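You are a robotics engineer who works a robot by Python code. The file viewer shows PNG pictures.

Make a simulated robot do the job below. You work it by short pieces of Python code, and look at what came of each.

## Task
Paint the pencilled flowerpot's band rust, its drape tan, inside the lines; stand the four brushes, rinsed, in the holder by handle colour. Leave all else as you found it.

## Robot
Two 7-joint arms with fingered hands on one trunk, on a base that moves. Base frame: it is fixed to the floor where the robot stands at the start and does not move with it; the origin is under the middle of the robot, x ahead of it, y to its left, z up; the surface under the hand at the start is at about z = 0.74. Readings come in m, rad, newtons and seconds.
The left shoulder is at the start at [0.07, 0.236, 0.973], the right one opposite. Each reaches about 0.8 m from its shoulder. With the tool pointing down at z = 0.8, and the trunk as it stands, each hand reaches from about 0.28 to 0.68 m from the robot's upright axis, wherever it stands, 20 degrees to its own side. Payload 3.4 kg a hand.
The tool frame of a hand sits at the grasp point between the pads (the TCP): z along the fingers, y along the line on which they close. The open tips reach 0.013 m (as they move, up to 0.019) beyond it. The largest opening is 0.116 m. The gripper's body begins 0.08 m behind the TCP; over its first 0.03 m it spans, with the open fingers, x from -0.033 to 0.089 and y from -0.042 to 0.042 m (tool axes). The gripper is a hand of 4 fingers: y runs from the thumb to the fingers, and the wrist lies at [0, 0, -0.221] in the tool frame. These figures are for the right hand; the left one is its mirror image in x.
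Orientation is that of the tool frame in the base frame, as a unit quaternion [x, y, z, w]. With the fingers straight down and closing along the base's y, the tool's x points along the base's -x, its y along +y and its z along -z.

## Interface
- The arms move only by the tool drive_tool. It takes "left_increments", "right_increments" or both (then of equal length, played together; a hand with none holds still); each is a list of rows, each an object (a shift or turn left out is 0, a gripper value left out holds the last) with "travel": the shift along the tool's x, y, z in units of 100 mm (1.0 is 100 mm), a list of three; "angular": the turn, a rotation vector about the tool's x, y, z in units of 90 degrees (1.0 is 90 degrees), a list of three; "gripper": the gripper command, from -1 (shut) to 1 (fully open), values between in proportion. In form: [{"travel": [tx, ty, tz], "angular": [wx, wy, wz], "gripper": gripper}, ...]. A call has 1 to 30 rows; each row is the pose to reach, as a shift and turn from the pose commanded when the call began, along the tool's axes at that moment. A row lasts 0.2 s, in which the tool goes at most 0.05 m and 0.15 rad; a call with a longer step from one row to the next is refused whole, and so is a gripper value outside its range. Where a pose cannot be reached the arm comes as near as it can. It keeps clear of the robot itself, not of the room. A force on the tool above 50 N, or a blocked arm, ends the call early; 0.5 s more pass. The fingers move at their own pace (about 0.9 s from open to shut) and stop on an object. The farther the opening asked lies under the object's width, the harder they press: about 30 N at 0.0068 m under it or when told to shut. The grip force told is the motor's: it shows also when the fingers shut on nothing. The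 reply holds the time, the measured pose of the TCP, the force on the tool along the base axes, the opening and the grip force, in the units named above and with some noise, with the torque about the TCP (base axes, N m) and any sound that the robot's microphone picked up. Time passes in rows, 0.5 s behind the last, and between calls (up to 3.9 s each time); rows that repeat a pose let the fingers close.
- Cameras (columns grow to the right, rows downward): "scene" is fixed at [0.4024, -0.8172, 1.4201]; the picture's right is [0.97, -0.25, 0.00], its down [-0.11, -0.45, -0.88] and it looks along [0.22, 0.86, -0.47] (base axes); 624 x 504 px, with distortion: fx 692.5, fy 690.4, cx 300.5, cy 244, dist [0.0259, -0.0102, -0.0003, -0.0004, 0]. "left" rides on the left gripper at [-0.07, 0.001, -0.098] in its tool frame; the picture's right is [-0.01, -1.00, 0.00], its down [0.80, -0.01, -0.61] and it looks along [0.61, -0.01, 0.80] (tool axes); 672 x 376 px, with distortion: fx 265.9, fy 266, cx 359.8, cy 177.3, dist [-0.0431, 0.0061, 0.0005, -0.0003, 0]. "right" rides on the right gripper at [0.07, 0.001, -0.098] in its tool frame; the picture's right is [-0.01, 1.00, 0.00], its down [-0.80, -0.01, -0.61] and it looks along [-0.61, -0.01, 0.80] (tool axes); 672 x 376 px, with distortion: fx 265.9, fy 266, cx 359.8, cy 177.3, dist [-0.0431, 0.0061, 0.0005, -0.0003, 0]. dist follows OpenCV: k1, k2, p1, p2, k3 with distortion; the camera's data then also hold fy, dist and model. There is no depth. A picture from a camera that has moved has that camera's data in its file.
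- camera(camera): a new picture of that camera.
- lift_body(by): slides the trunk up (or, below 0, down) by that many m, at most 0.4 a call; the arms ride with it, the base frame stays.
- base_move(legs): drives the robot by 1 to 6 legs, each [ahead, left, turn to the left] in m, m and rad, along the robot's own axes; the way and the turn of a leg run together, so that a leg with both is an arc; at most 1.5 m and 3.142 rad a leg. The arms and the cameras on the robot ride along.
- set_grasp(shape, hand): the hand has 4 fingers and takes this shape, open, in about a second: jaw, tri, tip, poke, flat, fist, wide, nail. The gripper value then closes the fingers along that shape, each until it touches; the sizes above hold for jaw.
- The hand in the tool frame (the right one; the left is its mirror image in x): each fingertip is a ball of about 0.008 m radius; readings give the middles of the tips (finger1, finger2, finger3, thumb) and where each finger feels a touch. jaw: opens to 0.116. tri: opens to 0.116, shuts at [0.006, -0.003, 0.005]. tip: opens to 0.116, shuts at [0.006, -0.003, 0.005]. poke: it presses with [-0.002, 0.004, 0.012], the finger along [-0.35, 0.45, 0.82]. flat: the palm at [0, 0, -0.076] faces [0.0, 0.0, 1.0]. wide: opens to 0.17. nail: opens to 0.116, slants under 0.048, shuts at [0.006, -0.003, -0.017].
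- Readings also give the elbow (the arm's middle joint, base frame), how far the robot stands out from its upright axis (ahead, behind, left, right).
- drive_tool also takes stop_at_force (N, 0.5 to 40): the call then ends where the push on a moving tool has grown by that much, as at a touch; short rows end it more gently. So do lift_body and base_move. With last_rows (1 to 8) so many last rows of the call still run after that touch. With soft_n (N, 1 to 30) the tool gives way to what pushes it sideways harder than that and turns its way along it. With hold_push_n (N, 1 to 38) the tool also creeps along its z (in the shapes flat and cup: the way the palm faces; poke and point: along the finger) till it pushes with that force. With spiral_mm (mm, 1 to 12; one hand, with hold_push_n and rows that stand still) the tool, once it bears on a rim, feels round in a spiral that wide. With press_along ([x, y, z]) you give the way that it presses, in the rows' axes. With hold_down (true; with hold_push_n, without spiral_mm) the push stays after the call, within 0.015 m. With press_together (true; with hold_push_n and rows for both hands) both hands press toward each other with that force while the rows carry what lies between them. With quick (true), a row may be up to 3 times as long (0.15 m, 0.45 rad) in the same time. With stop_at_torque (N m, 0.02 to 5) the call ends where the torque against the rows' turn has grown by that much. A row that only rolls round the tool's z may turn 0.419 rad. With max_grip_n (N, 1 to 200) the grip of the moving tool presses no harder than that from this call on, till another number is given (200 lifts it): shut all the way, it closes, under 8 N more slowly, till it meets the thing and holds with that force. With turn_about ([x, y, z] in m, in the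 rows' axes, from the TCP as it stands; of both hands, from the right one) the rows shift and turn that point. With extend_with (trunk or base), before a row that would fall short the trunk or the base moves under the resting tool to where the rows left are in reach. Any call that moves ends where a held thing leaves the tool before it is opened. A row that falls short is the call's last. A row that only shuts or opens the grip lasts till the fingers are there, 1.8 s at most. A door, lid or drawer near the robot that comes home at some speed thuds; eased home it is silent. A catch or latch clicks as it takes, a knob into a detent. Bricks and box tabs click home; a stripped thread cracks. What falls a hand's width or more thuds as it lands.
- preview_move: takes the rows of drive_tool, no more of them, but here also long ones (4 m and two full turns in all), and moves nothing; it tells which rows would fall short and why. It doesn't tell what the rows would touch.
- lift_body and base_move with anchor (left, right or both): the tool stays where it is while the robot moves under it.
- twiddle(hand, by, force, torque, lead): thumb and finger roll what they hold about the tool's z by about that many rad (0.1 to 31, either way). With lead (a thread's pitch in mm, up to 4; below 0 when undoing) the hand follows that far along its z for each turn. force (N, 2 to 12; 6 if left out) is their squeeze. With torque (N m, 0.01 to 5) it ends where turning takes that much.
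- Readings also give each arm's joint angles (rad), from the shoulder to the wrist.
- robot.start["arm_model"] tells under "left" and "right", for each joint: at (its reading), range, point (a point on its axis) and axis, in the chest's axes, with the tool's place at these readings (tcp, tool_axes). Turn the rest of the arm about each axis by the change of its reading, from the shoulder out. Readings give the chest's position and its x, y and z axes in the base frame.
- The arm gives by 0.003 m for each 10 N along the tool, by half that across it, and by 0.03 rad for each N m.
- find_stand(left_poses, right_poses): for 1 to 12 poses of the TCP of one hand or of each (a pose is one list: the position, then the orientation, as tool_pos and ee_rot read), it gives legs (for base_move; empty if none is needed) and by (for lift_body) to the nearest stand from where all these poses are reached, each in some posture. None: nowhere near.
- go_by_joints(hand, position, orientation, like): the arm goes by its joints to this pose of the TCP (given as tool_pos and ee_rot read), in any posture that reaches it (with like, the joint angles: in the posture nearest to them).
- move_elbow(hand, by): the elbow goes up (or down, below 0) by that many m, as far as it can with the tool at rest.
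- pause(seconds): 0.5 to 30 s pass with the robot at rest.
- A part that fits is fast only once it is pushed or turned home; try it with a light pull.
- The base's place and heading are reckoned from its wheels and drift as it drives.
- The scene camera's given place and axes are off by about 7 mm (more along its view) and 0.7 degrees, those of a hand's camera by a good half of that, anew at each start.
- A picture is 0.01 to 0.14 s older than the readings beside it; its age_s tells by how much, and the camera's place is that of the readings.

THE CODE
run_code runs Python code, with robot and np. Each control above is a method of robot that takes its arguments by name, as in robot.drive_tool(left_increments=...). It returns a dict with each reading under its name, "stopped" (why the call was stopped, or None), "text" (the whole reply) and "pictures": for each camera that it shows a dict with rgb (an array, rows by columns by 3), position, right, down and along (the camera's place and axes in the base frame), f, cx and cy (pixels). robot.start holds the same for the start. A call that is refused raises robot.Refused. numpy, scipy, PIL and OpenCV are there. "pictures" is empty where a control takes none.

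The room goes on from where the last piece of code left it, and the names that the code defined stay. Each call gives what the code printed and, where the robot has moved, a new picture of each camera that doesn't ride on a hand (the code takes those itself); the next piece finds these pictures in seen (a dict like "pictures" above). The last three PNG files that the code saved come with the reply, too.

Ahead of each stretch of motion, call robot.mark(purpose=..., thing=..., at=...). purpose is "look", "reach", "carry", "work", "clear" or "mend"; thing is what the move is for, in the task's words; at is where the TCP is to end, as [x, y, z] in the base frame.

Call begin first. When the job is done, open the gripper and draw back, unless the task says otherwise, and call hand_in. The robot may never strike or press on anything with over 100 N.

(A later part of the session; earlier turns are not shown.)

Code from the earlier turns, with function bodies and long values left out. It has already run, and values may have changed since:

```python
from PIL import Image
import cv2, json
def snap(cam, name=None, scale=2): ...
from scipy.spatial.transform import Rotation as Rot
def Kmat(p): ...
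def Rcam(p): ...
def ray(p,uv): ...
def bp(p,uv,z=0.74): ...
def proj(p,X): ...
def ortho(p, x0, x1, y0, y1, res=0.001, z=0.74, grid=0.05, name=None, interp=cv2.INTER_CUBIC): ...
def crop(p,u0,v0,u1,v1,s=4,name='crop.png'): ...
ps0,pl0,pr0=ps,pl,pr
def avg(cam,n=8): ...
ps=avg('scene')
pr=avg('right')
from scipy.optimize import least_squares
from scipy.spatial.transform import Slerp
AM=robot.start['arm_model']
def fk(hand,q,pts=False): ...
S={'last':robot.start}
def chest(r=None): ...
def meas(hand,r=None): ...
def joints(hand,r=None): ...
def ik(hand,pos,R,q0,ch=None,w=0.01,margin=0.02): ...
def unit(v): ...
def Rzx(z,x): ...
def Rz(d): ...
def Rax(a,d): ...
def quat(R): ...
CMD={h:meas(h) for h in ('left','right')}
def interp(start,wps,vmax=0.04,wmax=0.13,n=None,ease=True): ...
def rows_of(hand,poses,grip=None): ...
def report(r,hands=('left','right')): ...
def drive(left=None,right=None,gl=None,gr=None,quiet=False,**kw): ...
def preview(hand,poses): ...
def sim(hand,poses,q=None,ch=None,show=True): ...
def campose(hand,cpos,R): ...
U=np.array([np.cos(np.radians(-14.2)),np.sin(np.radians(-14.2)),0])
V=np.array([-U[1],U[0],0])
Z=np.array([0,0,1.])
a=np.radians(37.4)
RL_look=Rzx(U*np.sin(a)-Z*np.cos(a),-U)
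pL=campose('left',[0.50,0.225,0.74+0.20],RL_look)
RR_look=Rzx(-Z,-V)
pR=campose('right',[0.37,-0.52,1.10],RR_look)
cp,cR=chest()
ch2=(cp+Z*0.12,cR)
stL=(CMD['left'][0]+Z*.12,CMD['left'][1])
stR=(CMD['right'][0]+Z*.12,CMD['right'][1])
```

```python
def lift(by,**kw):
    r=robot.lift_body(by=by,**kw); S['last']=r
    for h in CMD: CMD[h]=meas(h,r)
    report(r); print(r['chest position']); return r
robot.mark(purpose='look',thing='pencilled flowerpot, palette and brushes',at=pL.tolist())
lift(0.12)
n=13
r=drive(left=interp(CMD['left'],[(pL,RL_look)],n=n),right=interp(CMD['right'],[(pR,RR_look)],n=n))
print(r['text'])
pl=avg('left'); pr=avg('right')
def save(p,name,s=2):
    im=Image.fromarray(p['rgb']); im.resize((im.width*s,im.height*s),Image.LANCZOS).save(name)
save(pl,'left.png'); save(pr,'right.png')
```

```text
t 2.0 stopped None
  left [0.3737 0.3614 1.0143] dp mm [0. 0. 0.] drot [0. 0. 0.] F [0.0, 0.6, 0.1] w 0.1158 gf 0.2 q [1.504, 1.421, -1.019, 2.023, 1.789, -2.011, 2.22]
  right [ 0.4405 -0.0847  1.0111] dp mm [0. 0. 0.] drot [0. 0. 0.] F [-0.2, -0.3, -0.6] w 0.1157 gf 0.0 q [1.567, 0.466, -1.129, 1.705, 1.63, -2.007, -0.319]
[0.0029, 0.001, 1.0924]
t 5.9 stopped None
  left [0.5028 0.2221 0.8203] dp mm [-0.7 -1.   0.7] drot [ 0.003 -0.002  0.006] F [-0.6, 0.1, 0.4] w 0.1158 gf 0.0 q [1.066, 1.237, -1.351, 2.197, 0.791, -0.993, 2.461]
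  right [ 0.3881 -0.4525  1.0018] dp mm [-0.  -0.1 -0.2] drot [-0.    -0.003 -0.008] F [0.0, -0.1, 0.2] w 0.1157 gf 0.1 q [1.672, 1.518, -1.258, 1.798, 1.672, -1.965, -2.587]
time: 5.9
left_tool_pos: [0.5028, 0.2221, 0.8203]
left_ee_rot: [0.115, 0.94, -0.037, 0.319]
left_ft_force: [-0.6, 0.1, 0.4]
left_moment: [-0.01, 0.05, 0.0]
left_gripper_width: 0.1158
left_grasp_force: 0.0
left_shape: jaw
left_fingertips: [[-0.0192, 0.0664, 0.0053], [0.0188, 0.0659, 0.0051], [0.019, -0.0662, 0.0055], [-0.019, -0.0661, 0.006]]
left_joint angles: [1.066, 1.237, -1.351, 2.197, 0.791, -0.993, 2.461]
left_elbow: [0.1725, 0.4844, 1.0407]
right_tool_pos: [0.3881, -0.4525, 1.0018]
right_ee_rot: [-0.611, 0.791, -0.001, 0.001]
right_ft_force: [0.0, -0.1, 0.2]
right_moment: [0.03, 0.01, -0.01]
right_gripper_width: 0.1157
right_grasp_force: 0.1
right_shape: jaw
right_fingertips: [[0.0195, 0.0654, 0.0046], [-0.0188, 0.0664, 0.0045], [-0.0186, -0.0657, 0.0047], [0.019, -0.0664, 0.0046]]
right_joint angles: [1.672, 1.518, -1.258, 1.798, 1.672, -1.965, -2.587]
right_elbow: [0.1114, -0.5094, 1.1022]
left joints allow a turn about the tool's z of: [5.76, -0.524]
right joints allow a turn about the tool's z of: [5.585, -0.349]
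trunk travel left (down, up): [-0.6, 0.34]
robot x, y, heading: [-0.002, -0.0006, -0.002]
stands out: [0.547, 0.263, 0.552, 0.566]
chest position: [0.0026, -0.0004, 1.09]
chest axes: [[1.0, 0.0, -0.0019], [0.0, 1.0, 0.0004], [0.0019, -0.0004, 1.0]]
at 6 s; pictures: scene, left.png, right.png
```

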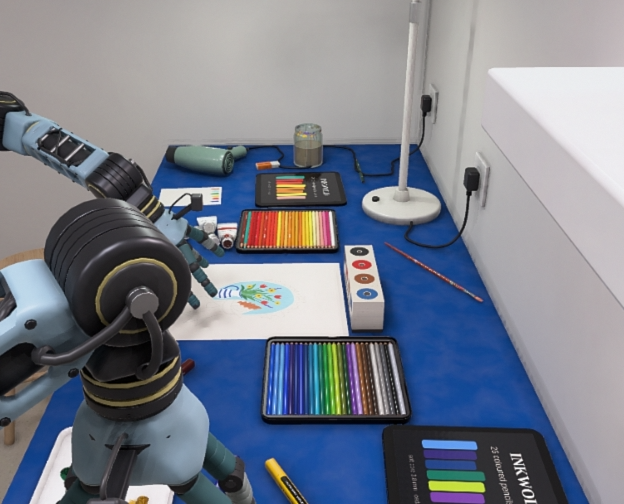

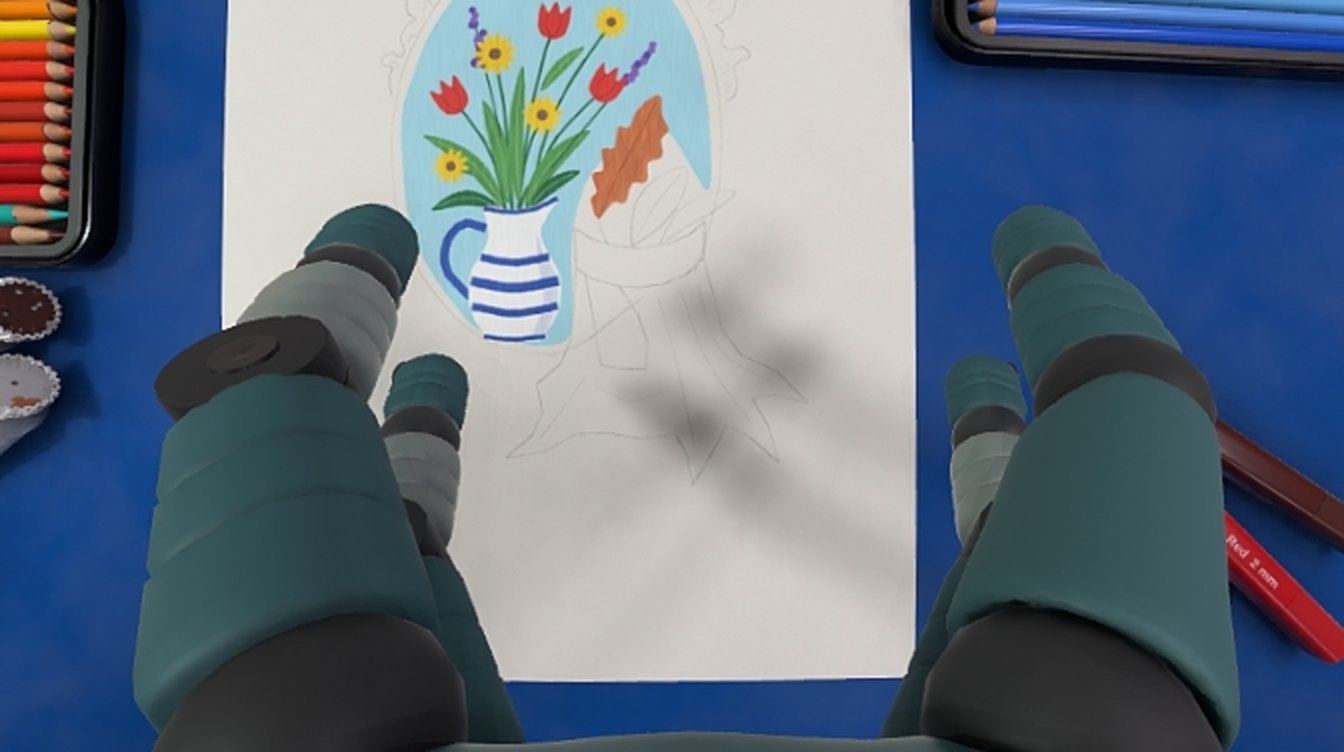

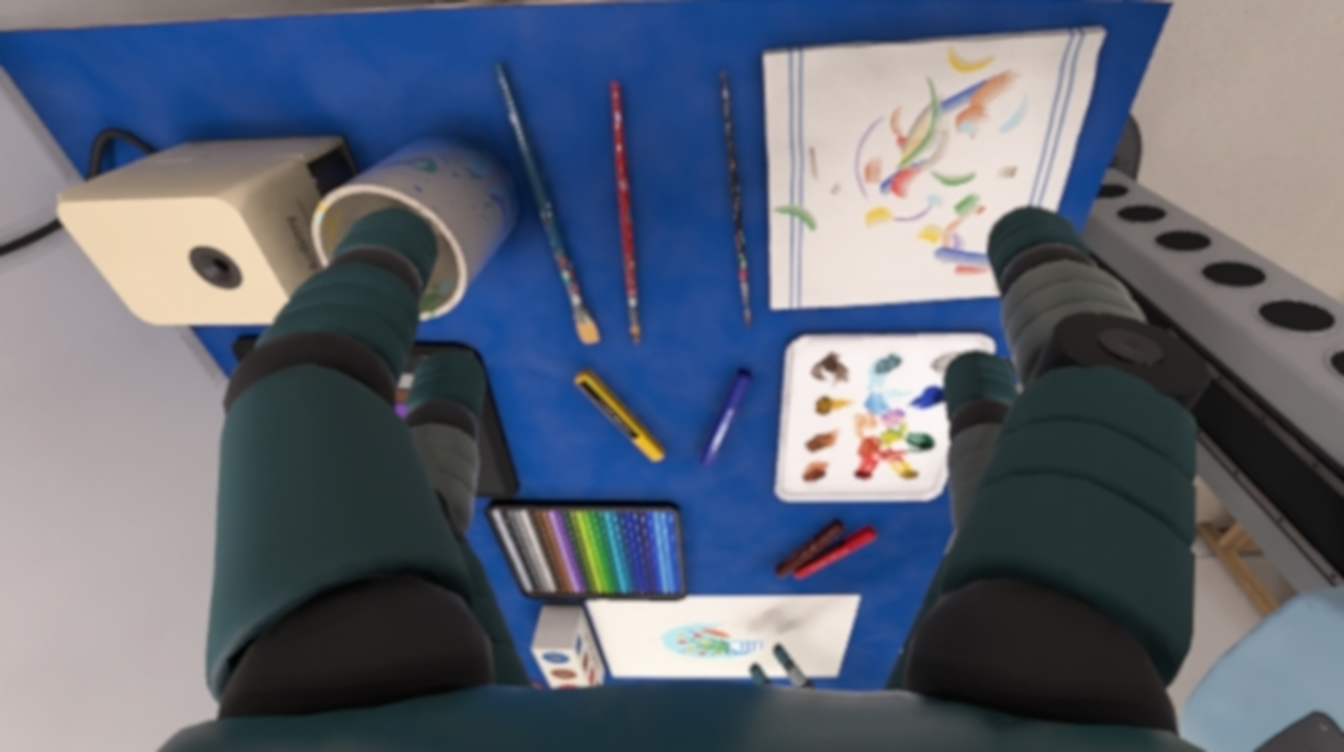

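```python
pl1=avg('left',40); pr1=avg('right',16)
def orthoT(p,u0,u1,v0,v1,res=0.001,z=0.74,src=None,interp=cv2.INTER_CUBIC):
    us=np.arange(u1,u0,-res); vs=np.arange(v1,v0,-res)
    UU,VV=np.meshgrid(us,vs,indexing='ij')
    X=UU.reshape(-1,1)*U+VV.reshape(-1,1)*V+z*Z
    uv=proj(p,X).reshape(*UU.shape,2).astype(np.float32)
    return cv2.remap(p['rgb'] if src is None else src,uv[...,0],uv[...,1],interp)
def gridT(im,u0,u1,v0,v1,res,grid,col=(255,0,255)):
    im=np.ascontiguousarray(im if im.ndim==3 else np.dstack([im]*3)).copy()
    for x in np.arange(np.ceil(u0/grid)*grid,u1,grid):
        r=int(round((u1-x)/res)); cv2.putText(im,f'{x:.3f}',(2,r+4),0,0.4,col,1)
        for y in np.arange(np.ceil(v0/grid)*grid,v1,grid):
            c=int(round((v1-y)/res)); cv2.drawMarker(im,(c,r),col,cv2.MARKER_CROSS,5,1)
    for y in np.arange(np.ceil(v0/grid)*grid,v1,grid):
        c=int(round((v1-y)/res)); cv2.putText(im,f'{y:.3f}',(c-18,12),0,0.4,col,1)
    return im
def toT(X): X=np.array(X); return np.stack([X@U,X@V,X@Z],-1)
def fromT(u,v,z): return u*U+v*V+z*Z
print(toT(bp(pl1,[[285,115],[405,245],[250,230]])))
g=pl1['rgbf'].mean(2); bg=cv2.morphologyEx(g,cv2.MORPH_CLOSE,np.ones((5,5)))
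bg=cv2.GaussianBlur(bg,(0,0),1)
rel=(g/bg).astype(np.float32)
box=(0.335,0.475,0.29,0.425); res=0.000125
o=orthoT(pl1,*box,res=res,src=rel)
Image.fromarray(gridT(np.clip((o-0.86)/0.15*255,0,255).astype(np.uint8),*box,res,0.01)).save('draw.png')
Image.fromarray(gridT(orthoT(pl1,*box,res=res),*box,res,0.01)).save('draw_rgb.png')
bx=(0.2,0.8,-0.45,0.2)
Image.fromarray(gridT(orthoT(pr1,*bx,res=0.0006),*bx,0.0006,0.05)).save('o_right.png')
```

```text
[[0.4756 0.3967 0.74  ]
 [0.3787 0.3052 0.74  ]
 [0.3886 0.4223 0.74  ]]
at 6 s; pictures: draw.png, draw_rgb.png, o_right.png
```

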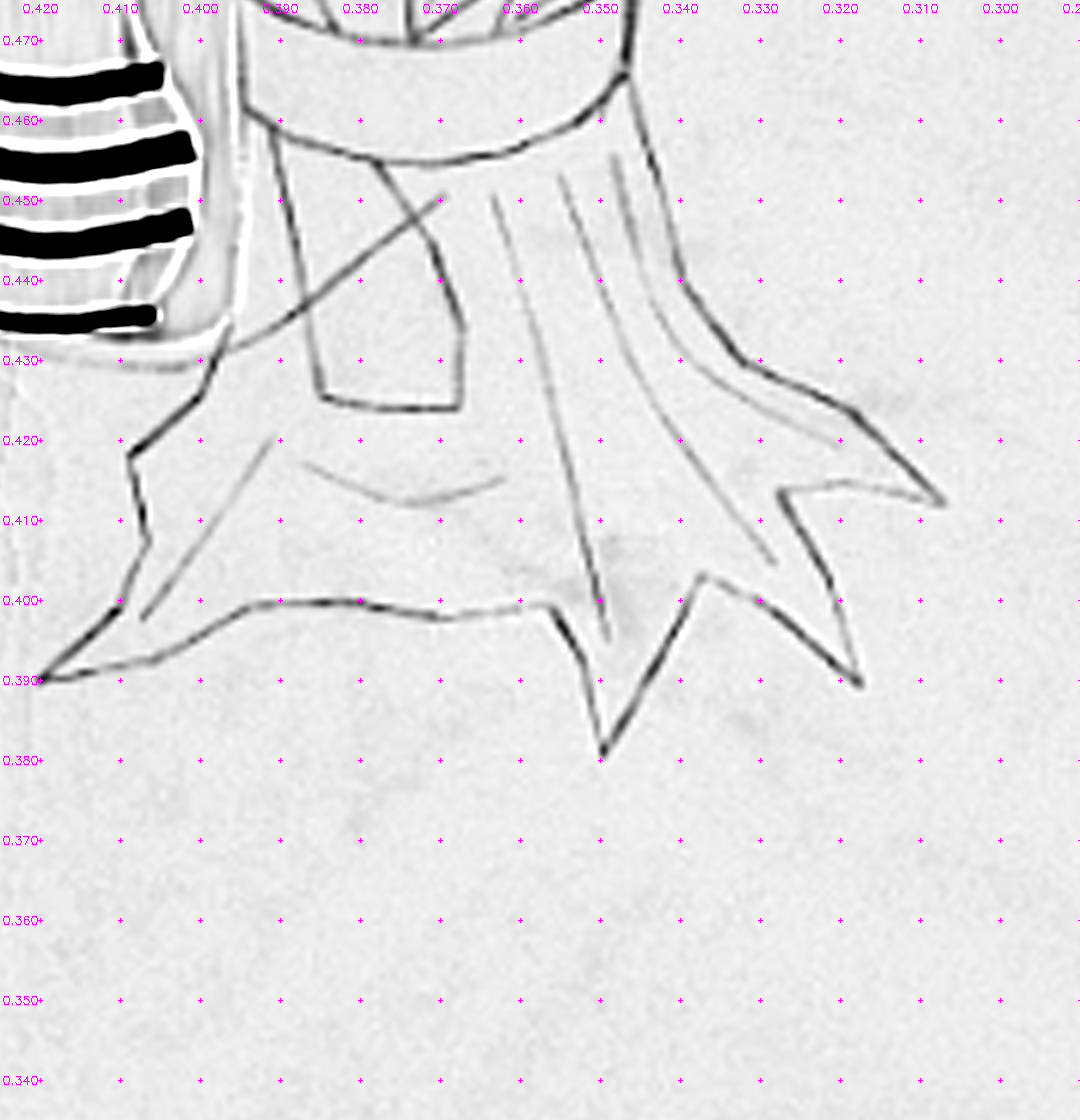

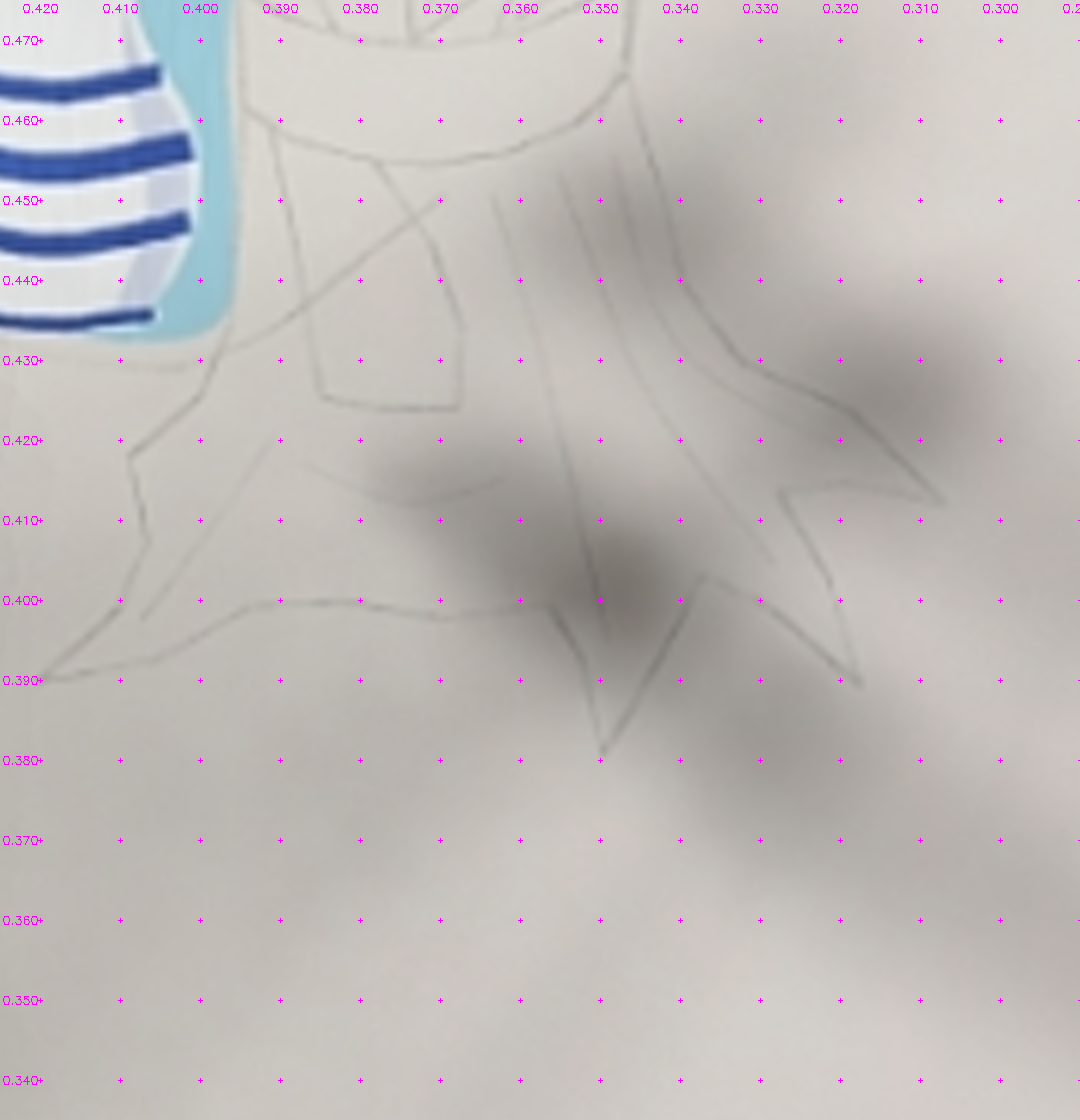

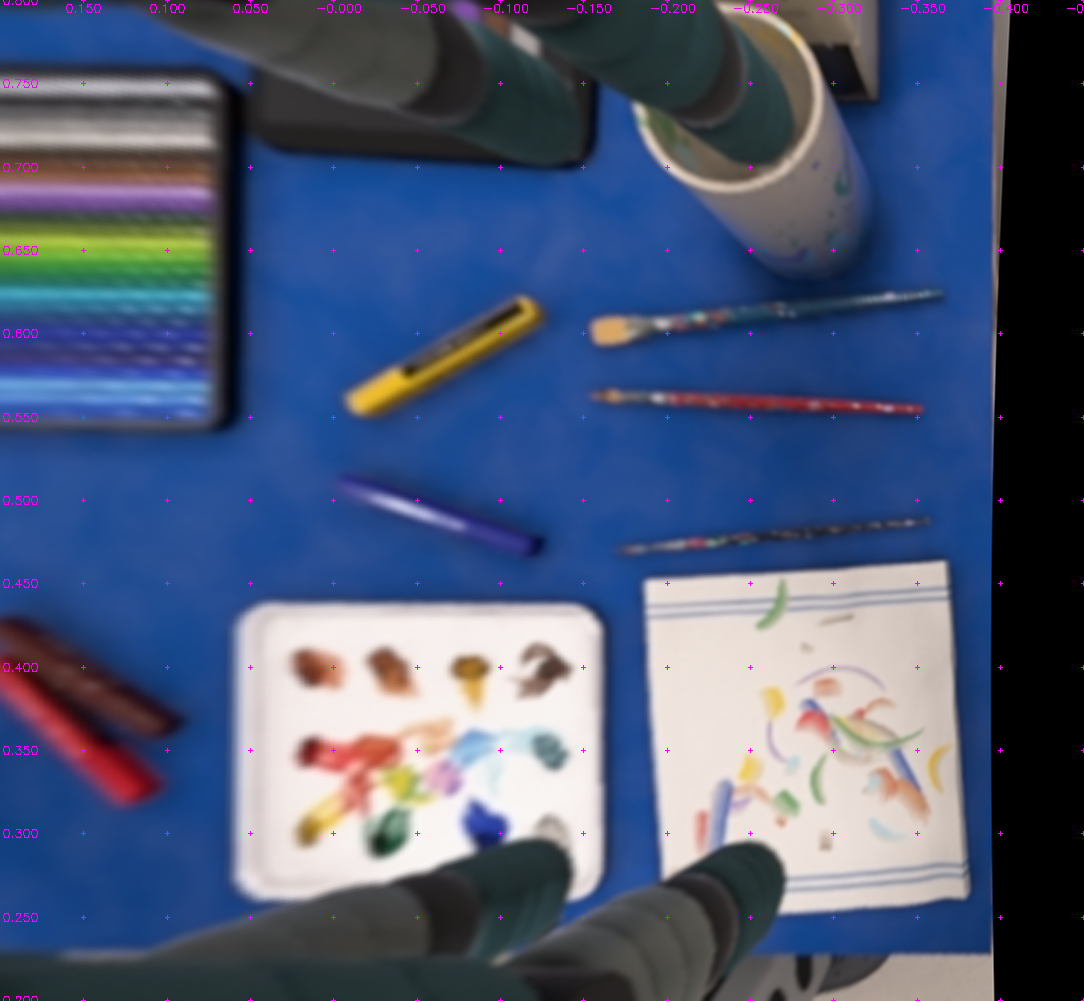

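```python
box=(0.41,0.51,0.33,0.42); res=0.0001
o=orthoT(pl1,*box,res=res,src=pl1['rgbf'],interp=cv2.INTER_LANCZOS4)
Image.fromarray(gridT(np.clip((o-150)/75*255,0,255).astype(np.uint8),*box,res,0.01)).save('draw.png')
crop(pr1,380,160,510,260,9,'pal.png')
crop(ps0,120,415,200,504,10,'pal2.png')
```

```text
at 6 s; pictures: draw.png, pal.png, pal2.png
```

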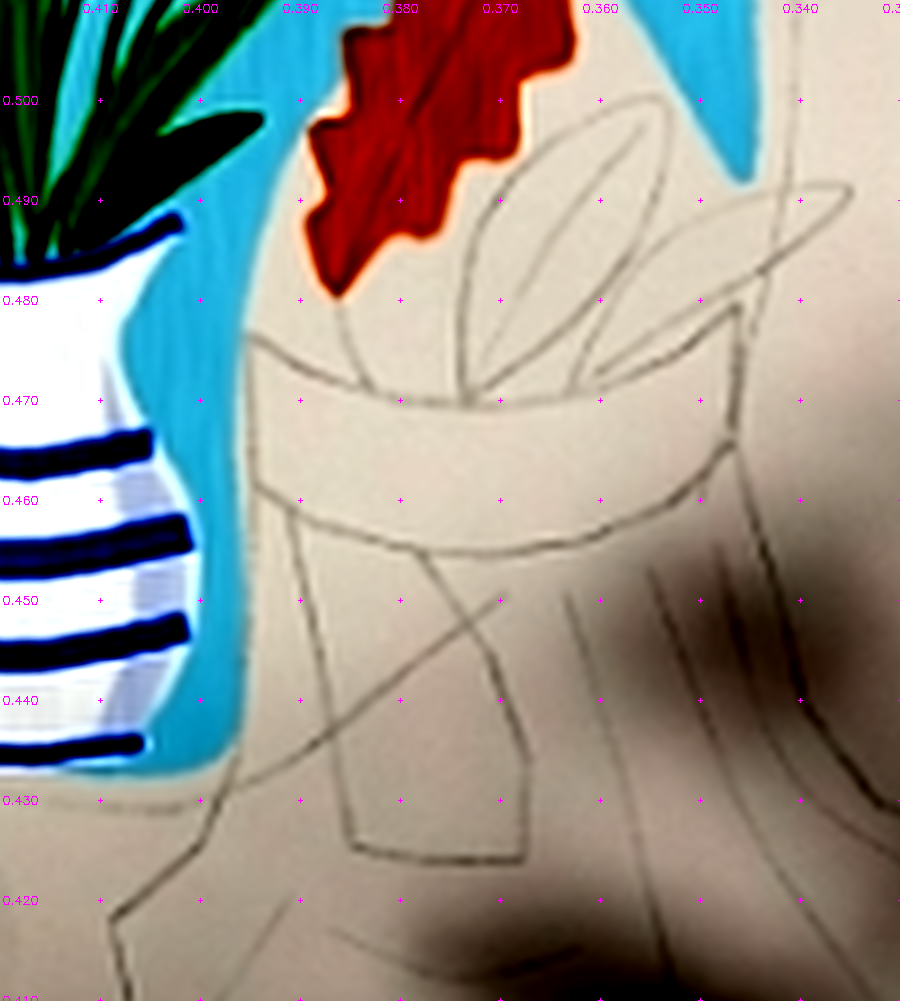

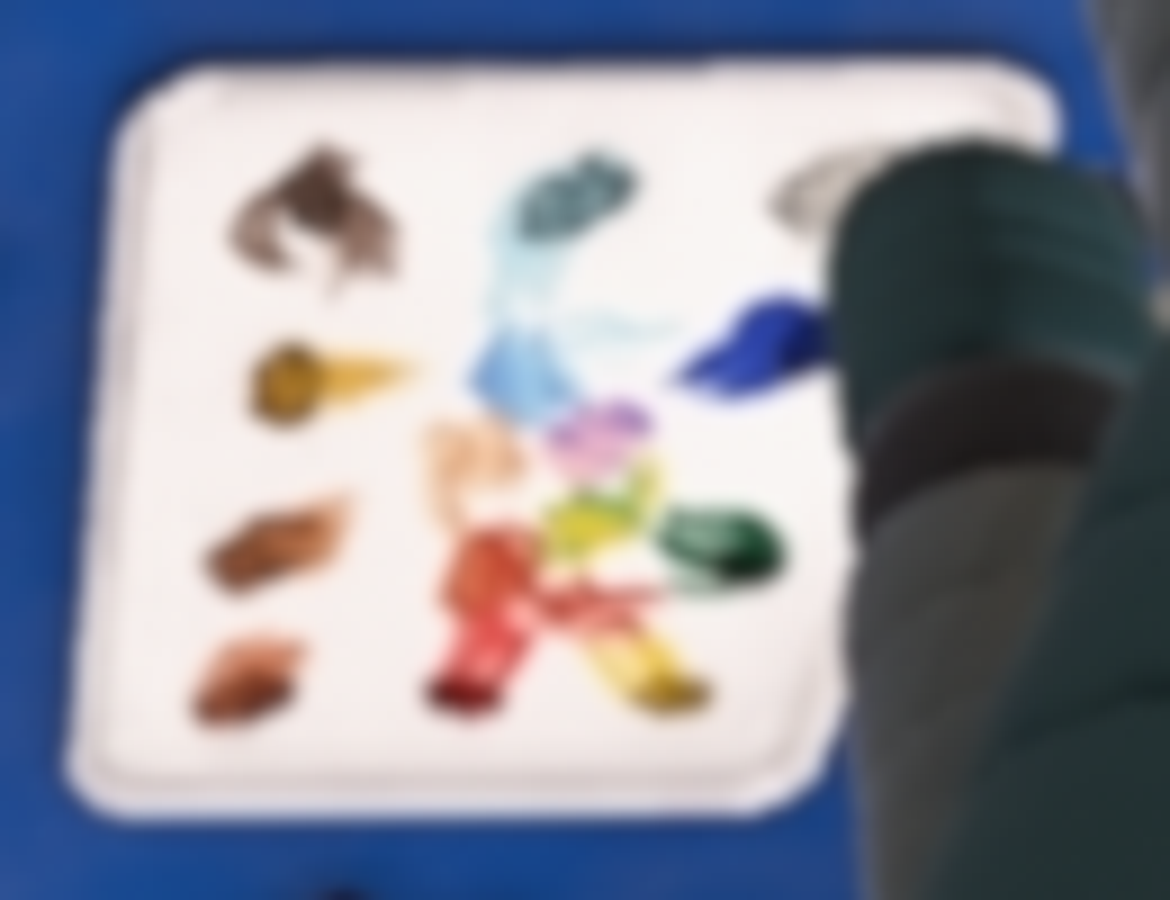

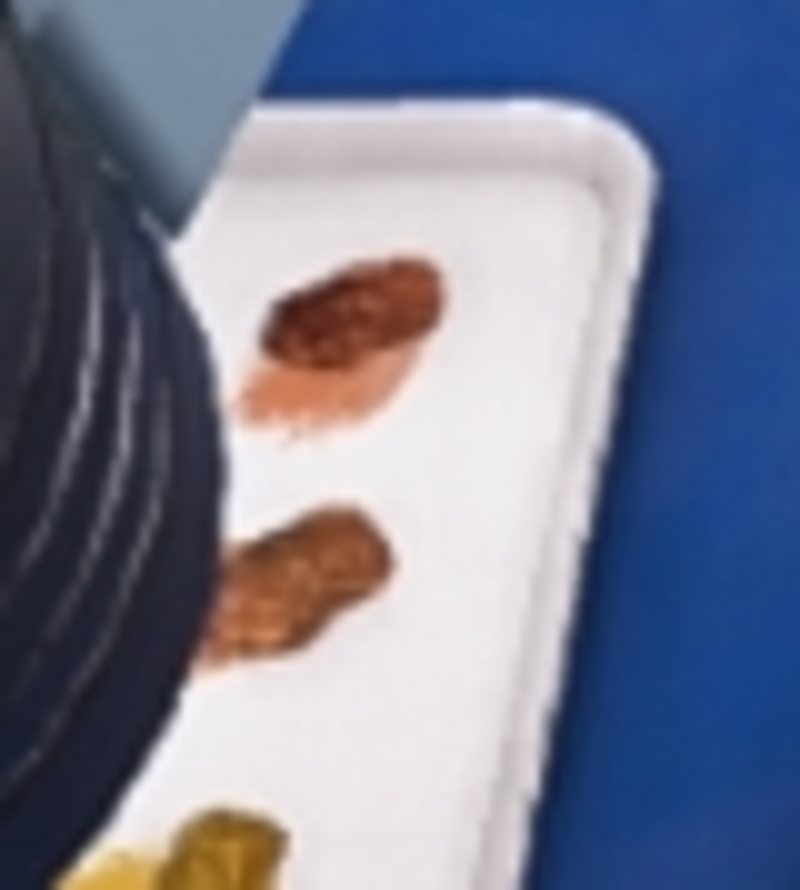

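```python
def cropg(p,u0,v0,u1,v1,s=8,name='crop.png',step=10,marks=None,gain=None):
    a=p['rgb'][v0:v1,u0:u1]
    if gain is not None: a=np.clip((a.astype(float)-gain[0])/(gain[1]-gain[0])*255,0,255).astype(np.uint8)
    im=cv2.resize(a,None,fx=s,fy=s,interpolation=cv2.INTER_CUBIC)
    f=lambda u,v:(int(round((u-u0+.5)*s-.5)),int(round((v-v0+.5)*s-.5)))
    if step:
        for u in range(int(np.ceil(u0/step)*step),u1,step):
            cv2.putText(im,str(u),(f(u,0)[0]-12,11),0,0.4,(255,0,255),1)
            for v in range(int(np.ceil(v0/step)*step),v1,step): cv2.drawMarker(im,f(u,v),(255,0,255),cv2.MARKER_CROSS,4,1)
        for v in range(int(np.ceil(v0/step)*step),v1,step): cv2.putText(im,str(v),(1,f(0,v)[1]+4),0,0.4,(255,0,255),1)
    if marks is not None:
        for m in np.atleast_2d(marks): cv2.circle(im,f(*m),2,(0,255,0),-1)
    Image.fromarray(im).save(name); return im
ps1=avg('scene',16)
cropg(pr1,145,60,275,170,8,'c1.png')
cropg(pr0,0,150,130,290,7,'c2.png')
cropg(ps1,150,175,260,255,10,'c3.png',step=0)
```

```text
at 6 s; pictures: c1.png, c2.png, c3.png
```

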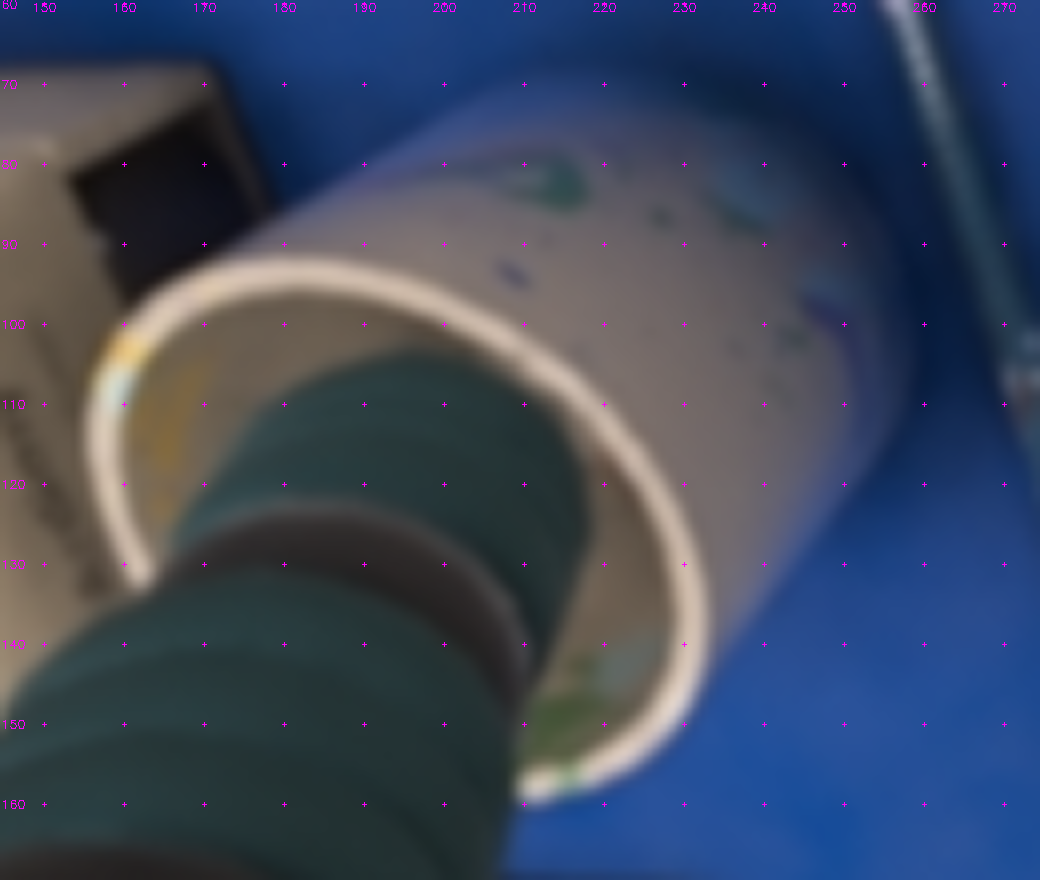

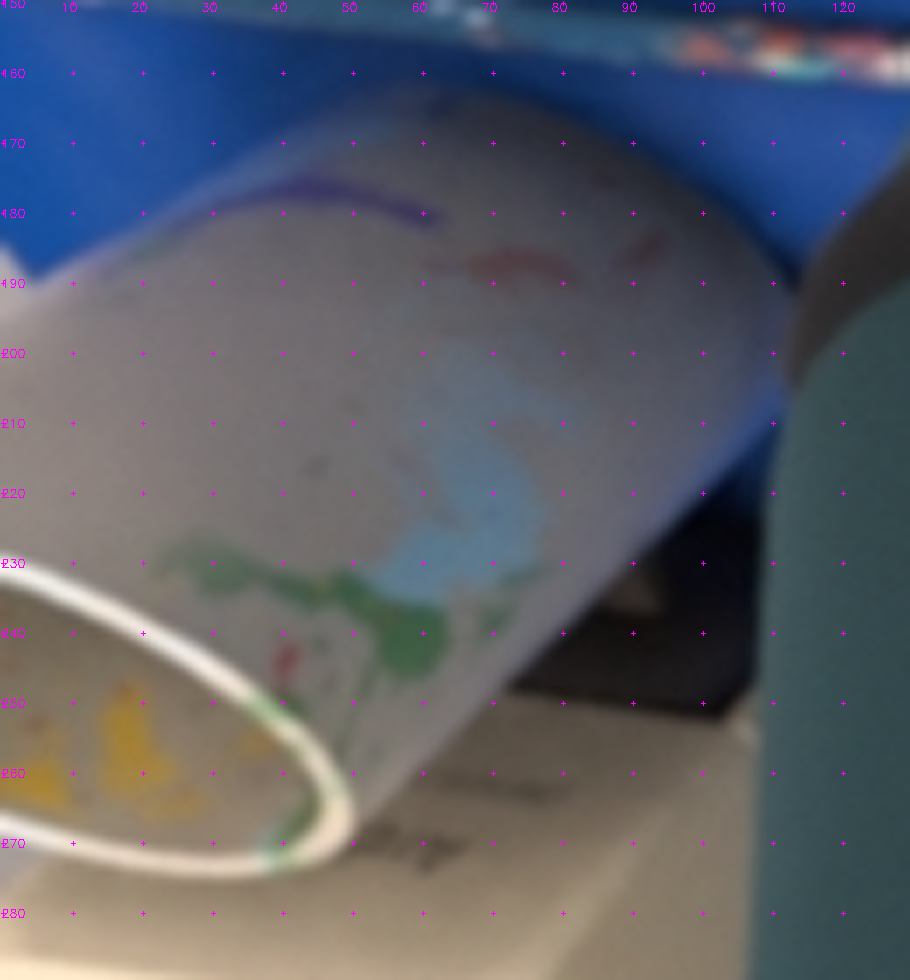

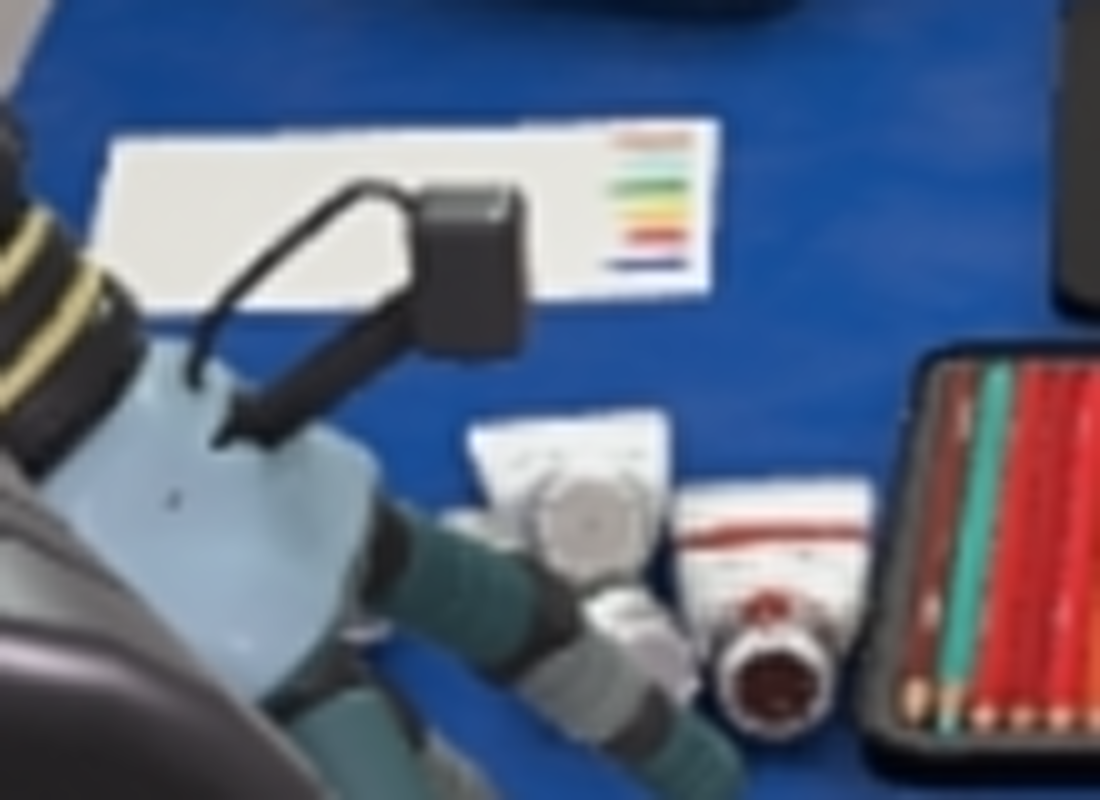

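```python
rim1=np.array([(162,131),(158,120),(157.5,112),(160,103.5),(170,95.7),(182,93.5),(190,94.5),(200,98),(210,103.7),(220,112.5),(227,122.5),(230.7,133),(231,140),(228.5,149),(221,155),(211,157.8)])
rim0=np.array([(0,230),(10,234.3),(20,239.3),(30,245),(40,252.3),(45,258),(47.8,265),(45,271),(30,273.4),(20,272.4),(10,270.4),(0,267.7)])
def res_cup(x):
    c=fromT(x[0],x[1],x[2]); out=[]
    for p,uv in((pr1,rim1),(pr0,rim0)): out+=list(np.linalg.norm(bp(p,uv,x[2])-c,axis=1)-x[3])
    return np.array(out)
s=least_squares(res_cup,[0.67,-0.28,0.85,0.04]); print(s.x,np.abs(s.fun).max()); CUP=s.x
print('base',toT(bp(pr1,[(220,68),(240,75),(252,87),(258,103),(256,113)])),toT(bp(pr0,[(65,162),(80,166),(95,175),(112,192)])))
def line_fit(p,uv0,uv1,z,half=0.008):
    a=toT(bp(p,uv0,z)); b=toT(bp(p,uv1,z)); return a,b
bx=(0.45,0.65,-0.39,-0.13); res=0.0002
Image.fromarray(gridT(orthoT(pr1,*bx,res=res,z=0.744),*bx,res,0.02)).save('c1.png')
Image.fromarray(gridT(orthoT(pr0,*bx,res=res,z=0.744),*bx,res,0.02)).save('c2.png')
```

```text
[ 0.672  -0.2853  0.8337  0.0385] 0.004270873088514239
base [[ 0.6734 -0.3235  0.74  ]
 [ 0.6493 -0.3137  0.74  ]
 [ 0.6372 -0.2973  0.74  ]
 [ 0.6344 -0.2744  0.74  ]
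 [ 0.641  -0.2594  0.74  ]] [[ 0.6231 -0.2876  0.74  ]
 [ 0.6251 -0.2716  0.74  ]
 [ 0.6355 -0.258   0.74  ]
 [ 0.6601 -0.2456  0.74  ]]
at 6 s; pictures: c1.png, c2.png
```

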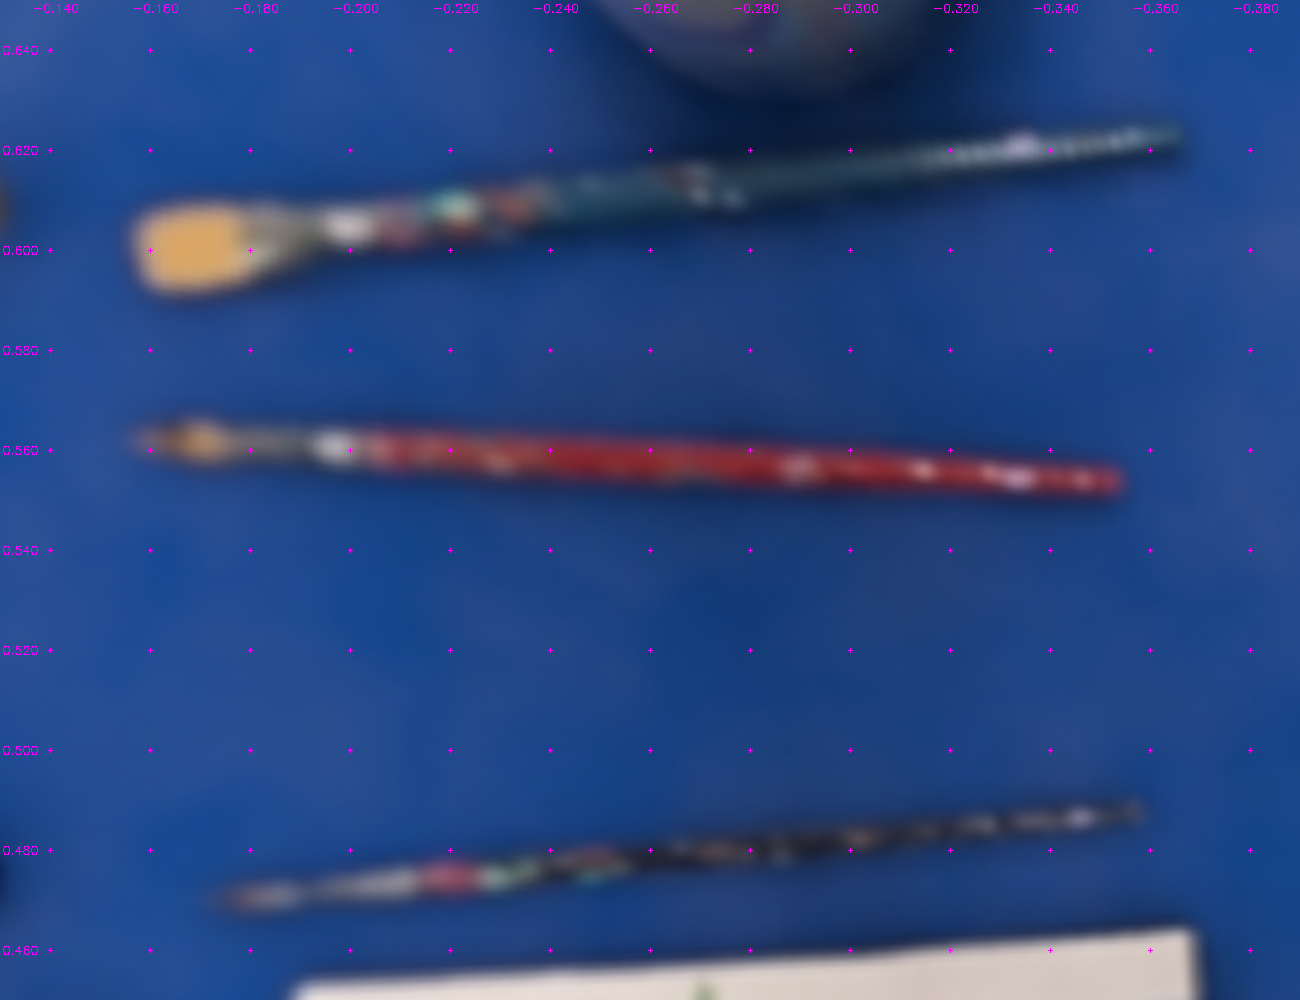

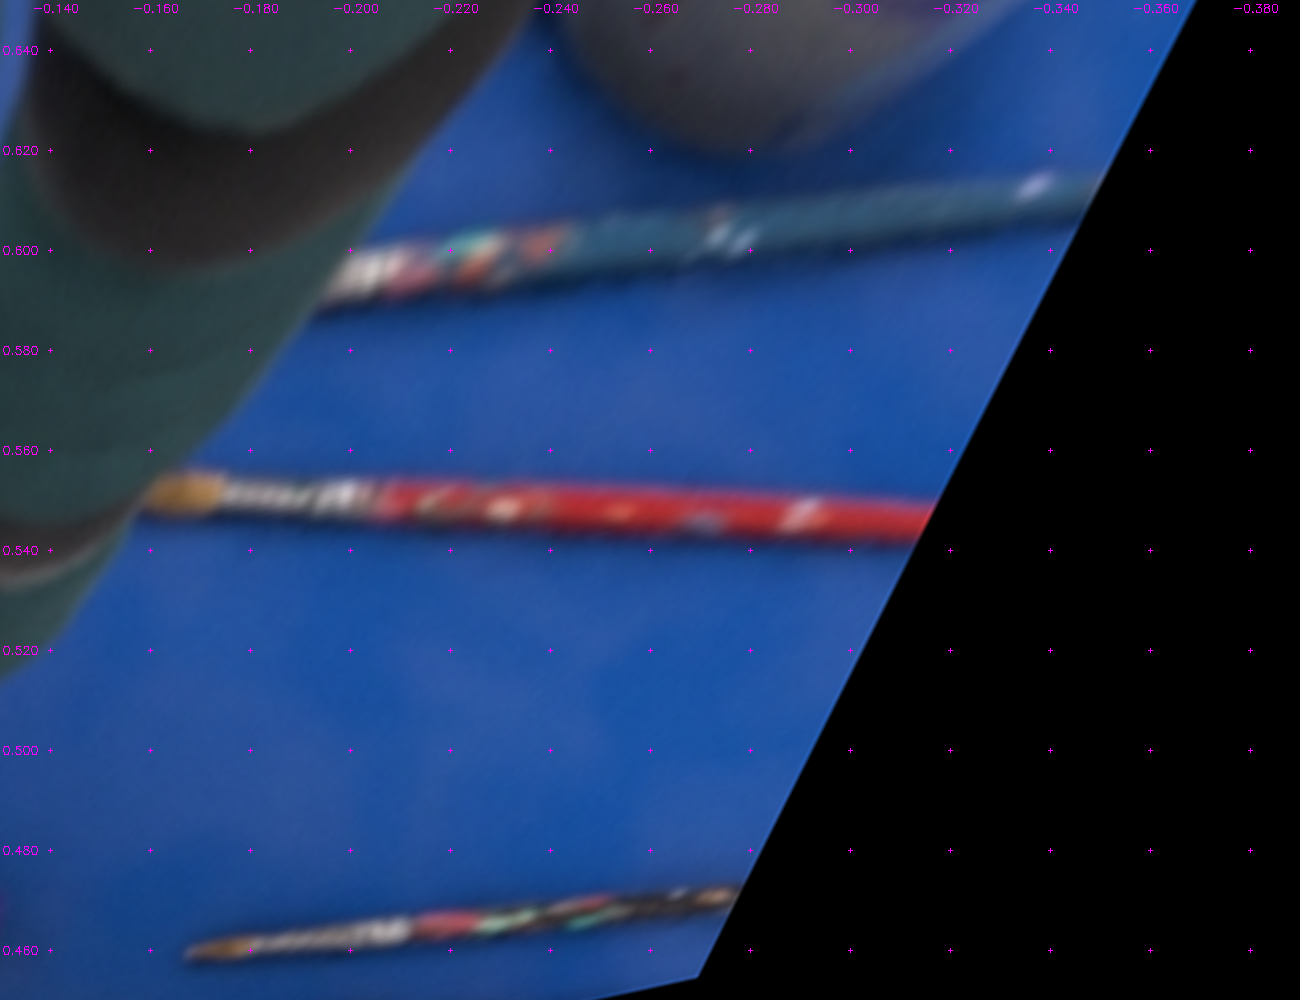

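```python
r=robot.camera(camera='right'); print(r.keys())
for h in ('left','right'):
    tp,tR=meas(h)
    for i in range(3):
        p=robot.camera(camera=h)['pictures'][h]
        print(h,tR.T@(p['position']-tp),(tR.T@Rcam(p)).T.ravel(),p['position'])
for h,p in (('left',pl0),('right',pr0)):
    tp,tR=meas(h,robot.start); print(h,tR.T@(p['position']-tp),(tR.T@Rcam(p)).T.ravel())
tp,tR=meas('right'); tips=np.array(S['last']['right_fingertips'])
cropg(pr1,150,90,260,220,8,'c1.png',marks=proj(pr1,tp+tips@tR.T),gain=(0,160))
cropg(pr1,455,90,565,220,8,'c2.png',marks=proj(pr1,tp+tips@tR.T),gain=(0,160))
```

```text
dict_keys(['stopped', 'text', 'taken', 'pictures'])
left [-0.0695  0.0024 -0.0969] [-0.0092 -0.9999 -0.0025  0.7941 -0.0058 -0.6077  0.6077 -0.0076  0.7942] [0.4996 0.2249 0.9395]
left [-0.0695  0.0024 -0.0969] [-0.0092 -0.9999 -0.0025  0.7941 -0.0058 -0.6077  0.6077 -0.0076  0.7942] [0.4996 0.2249 0.9395]
left [-0.0695  0.0024 -0.0969] [-0.0092 -0.9999 -0.0025  0.7941 -0.0058 -0.6077  0.6077 -0.0076  0.7942] [0.4996 0.2249 0.9395]
right [ 0.0712  0.0007 -0.0962] [-0.0087  0.9999  0.0046 -0.7943 -0.0041 -0.6075 -0.6074 -0.0088  0.7943] [ 0.3692 -0.5212  1.098 ]
right [ 0.0712  0.0007 -0.0962] [-0.0087  0.9999  0.0046 -0.7943 -0.0041 -0.6075 -0.6074 -0.0088  0.7943] [ 0.3692 -0.5212  1.098 ]
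right [ 0.0712  0.0007 -0.0962] [-0.0087  0.9999  0.0046 -0.7943 -0.0041 -0.6075 -0.6074 -0.0088  0.7943] [ 0.3692 -0.5212  1.098 ]
left [-0.0703  0.0022 -0.0959] [-0.0097 -1.     -0.0009  0.7956 -0.0071 -0.6058  0.6058 -0.0067  0.7956]
right [ 0.0705 -0.0002 -0.0946] [-0.0107  1.      0.     -0.7959 -0.0085 -0.6054 -0.6054 -0.0065  0.7959]
at 6 s; pictures: c1.png, c2.png
```

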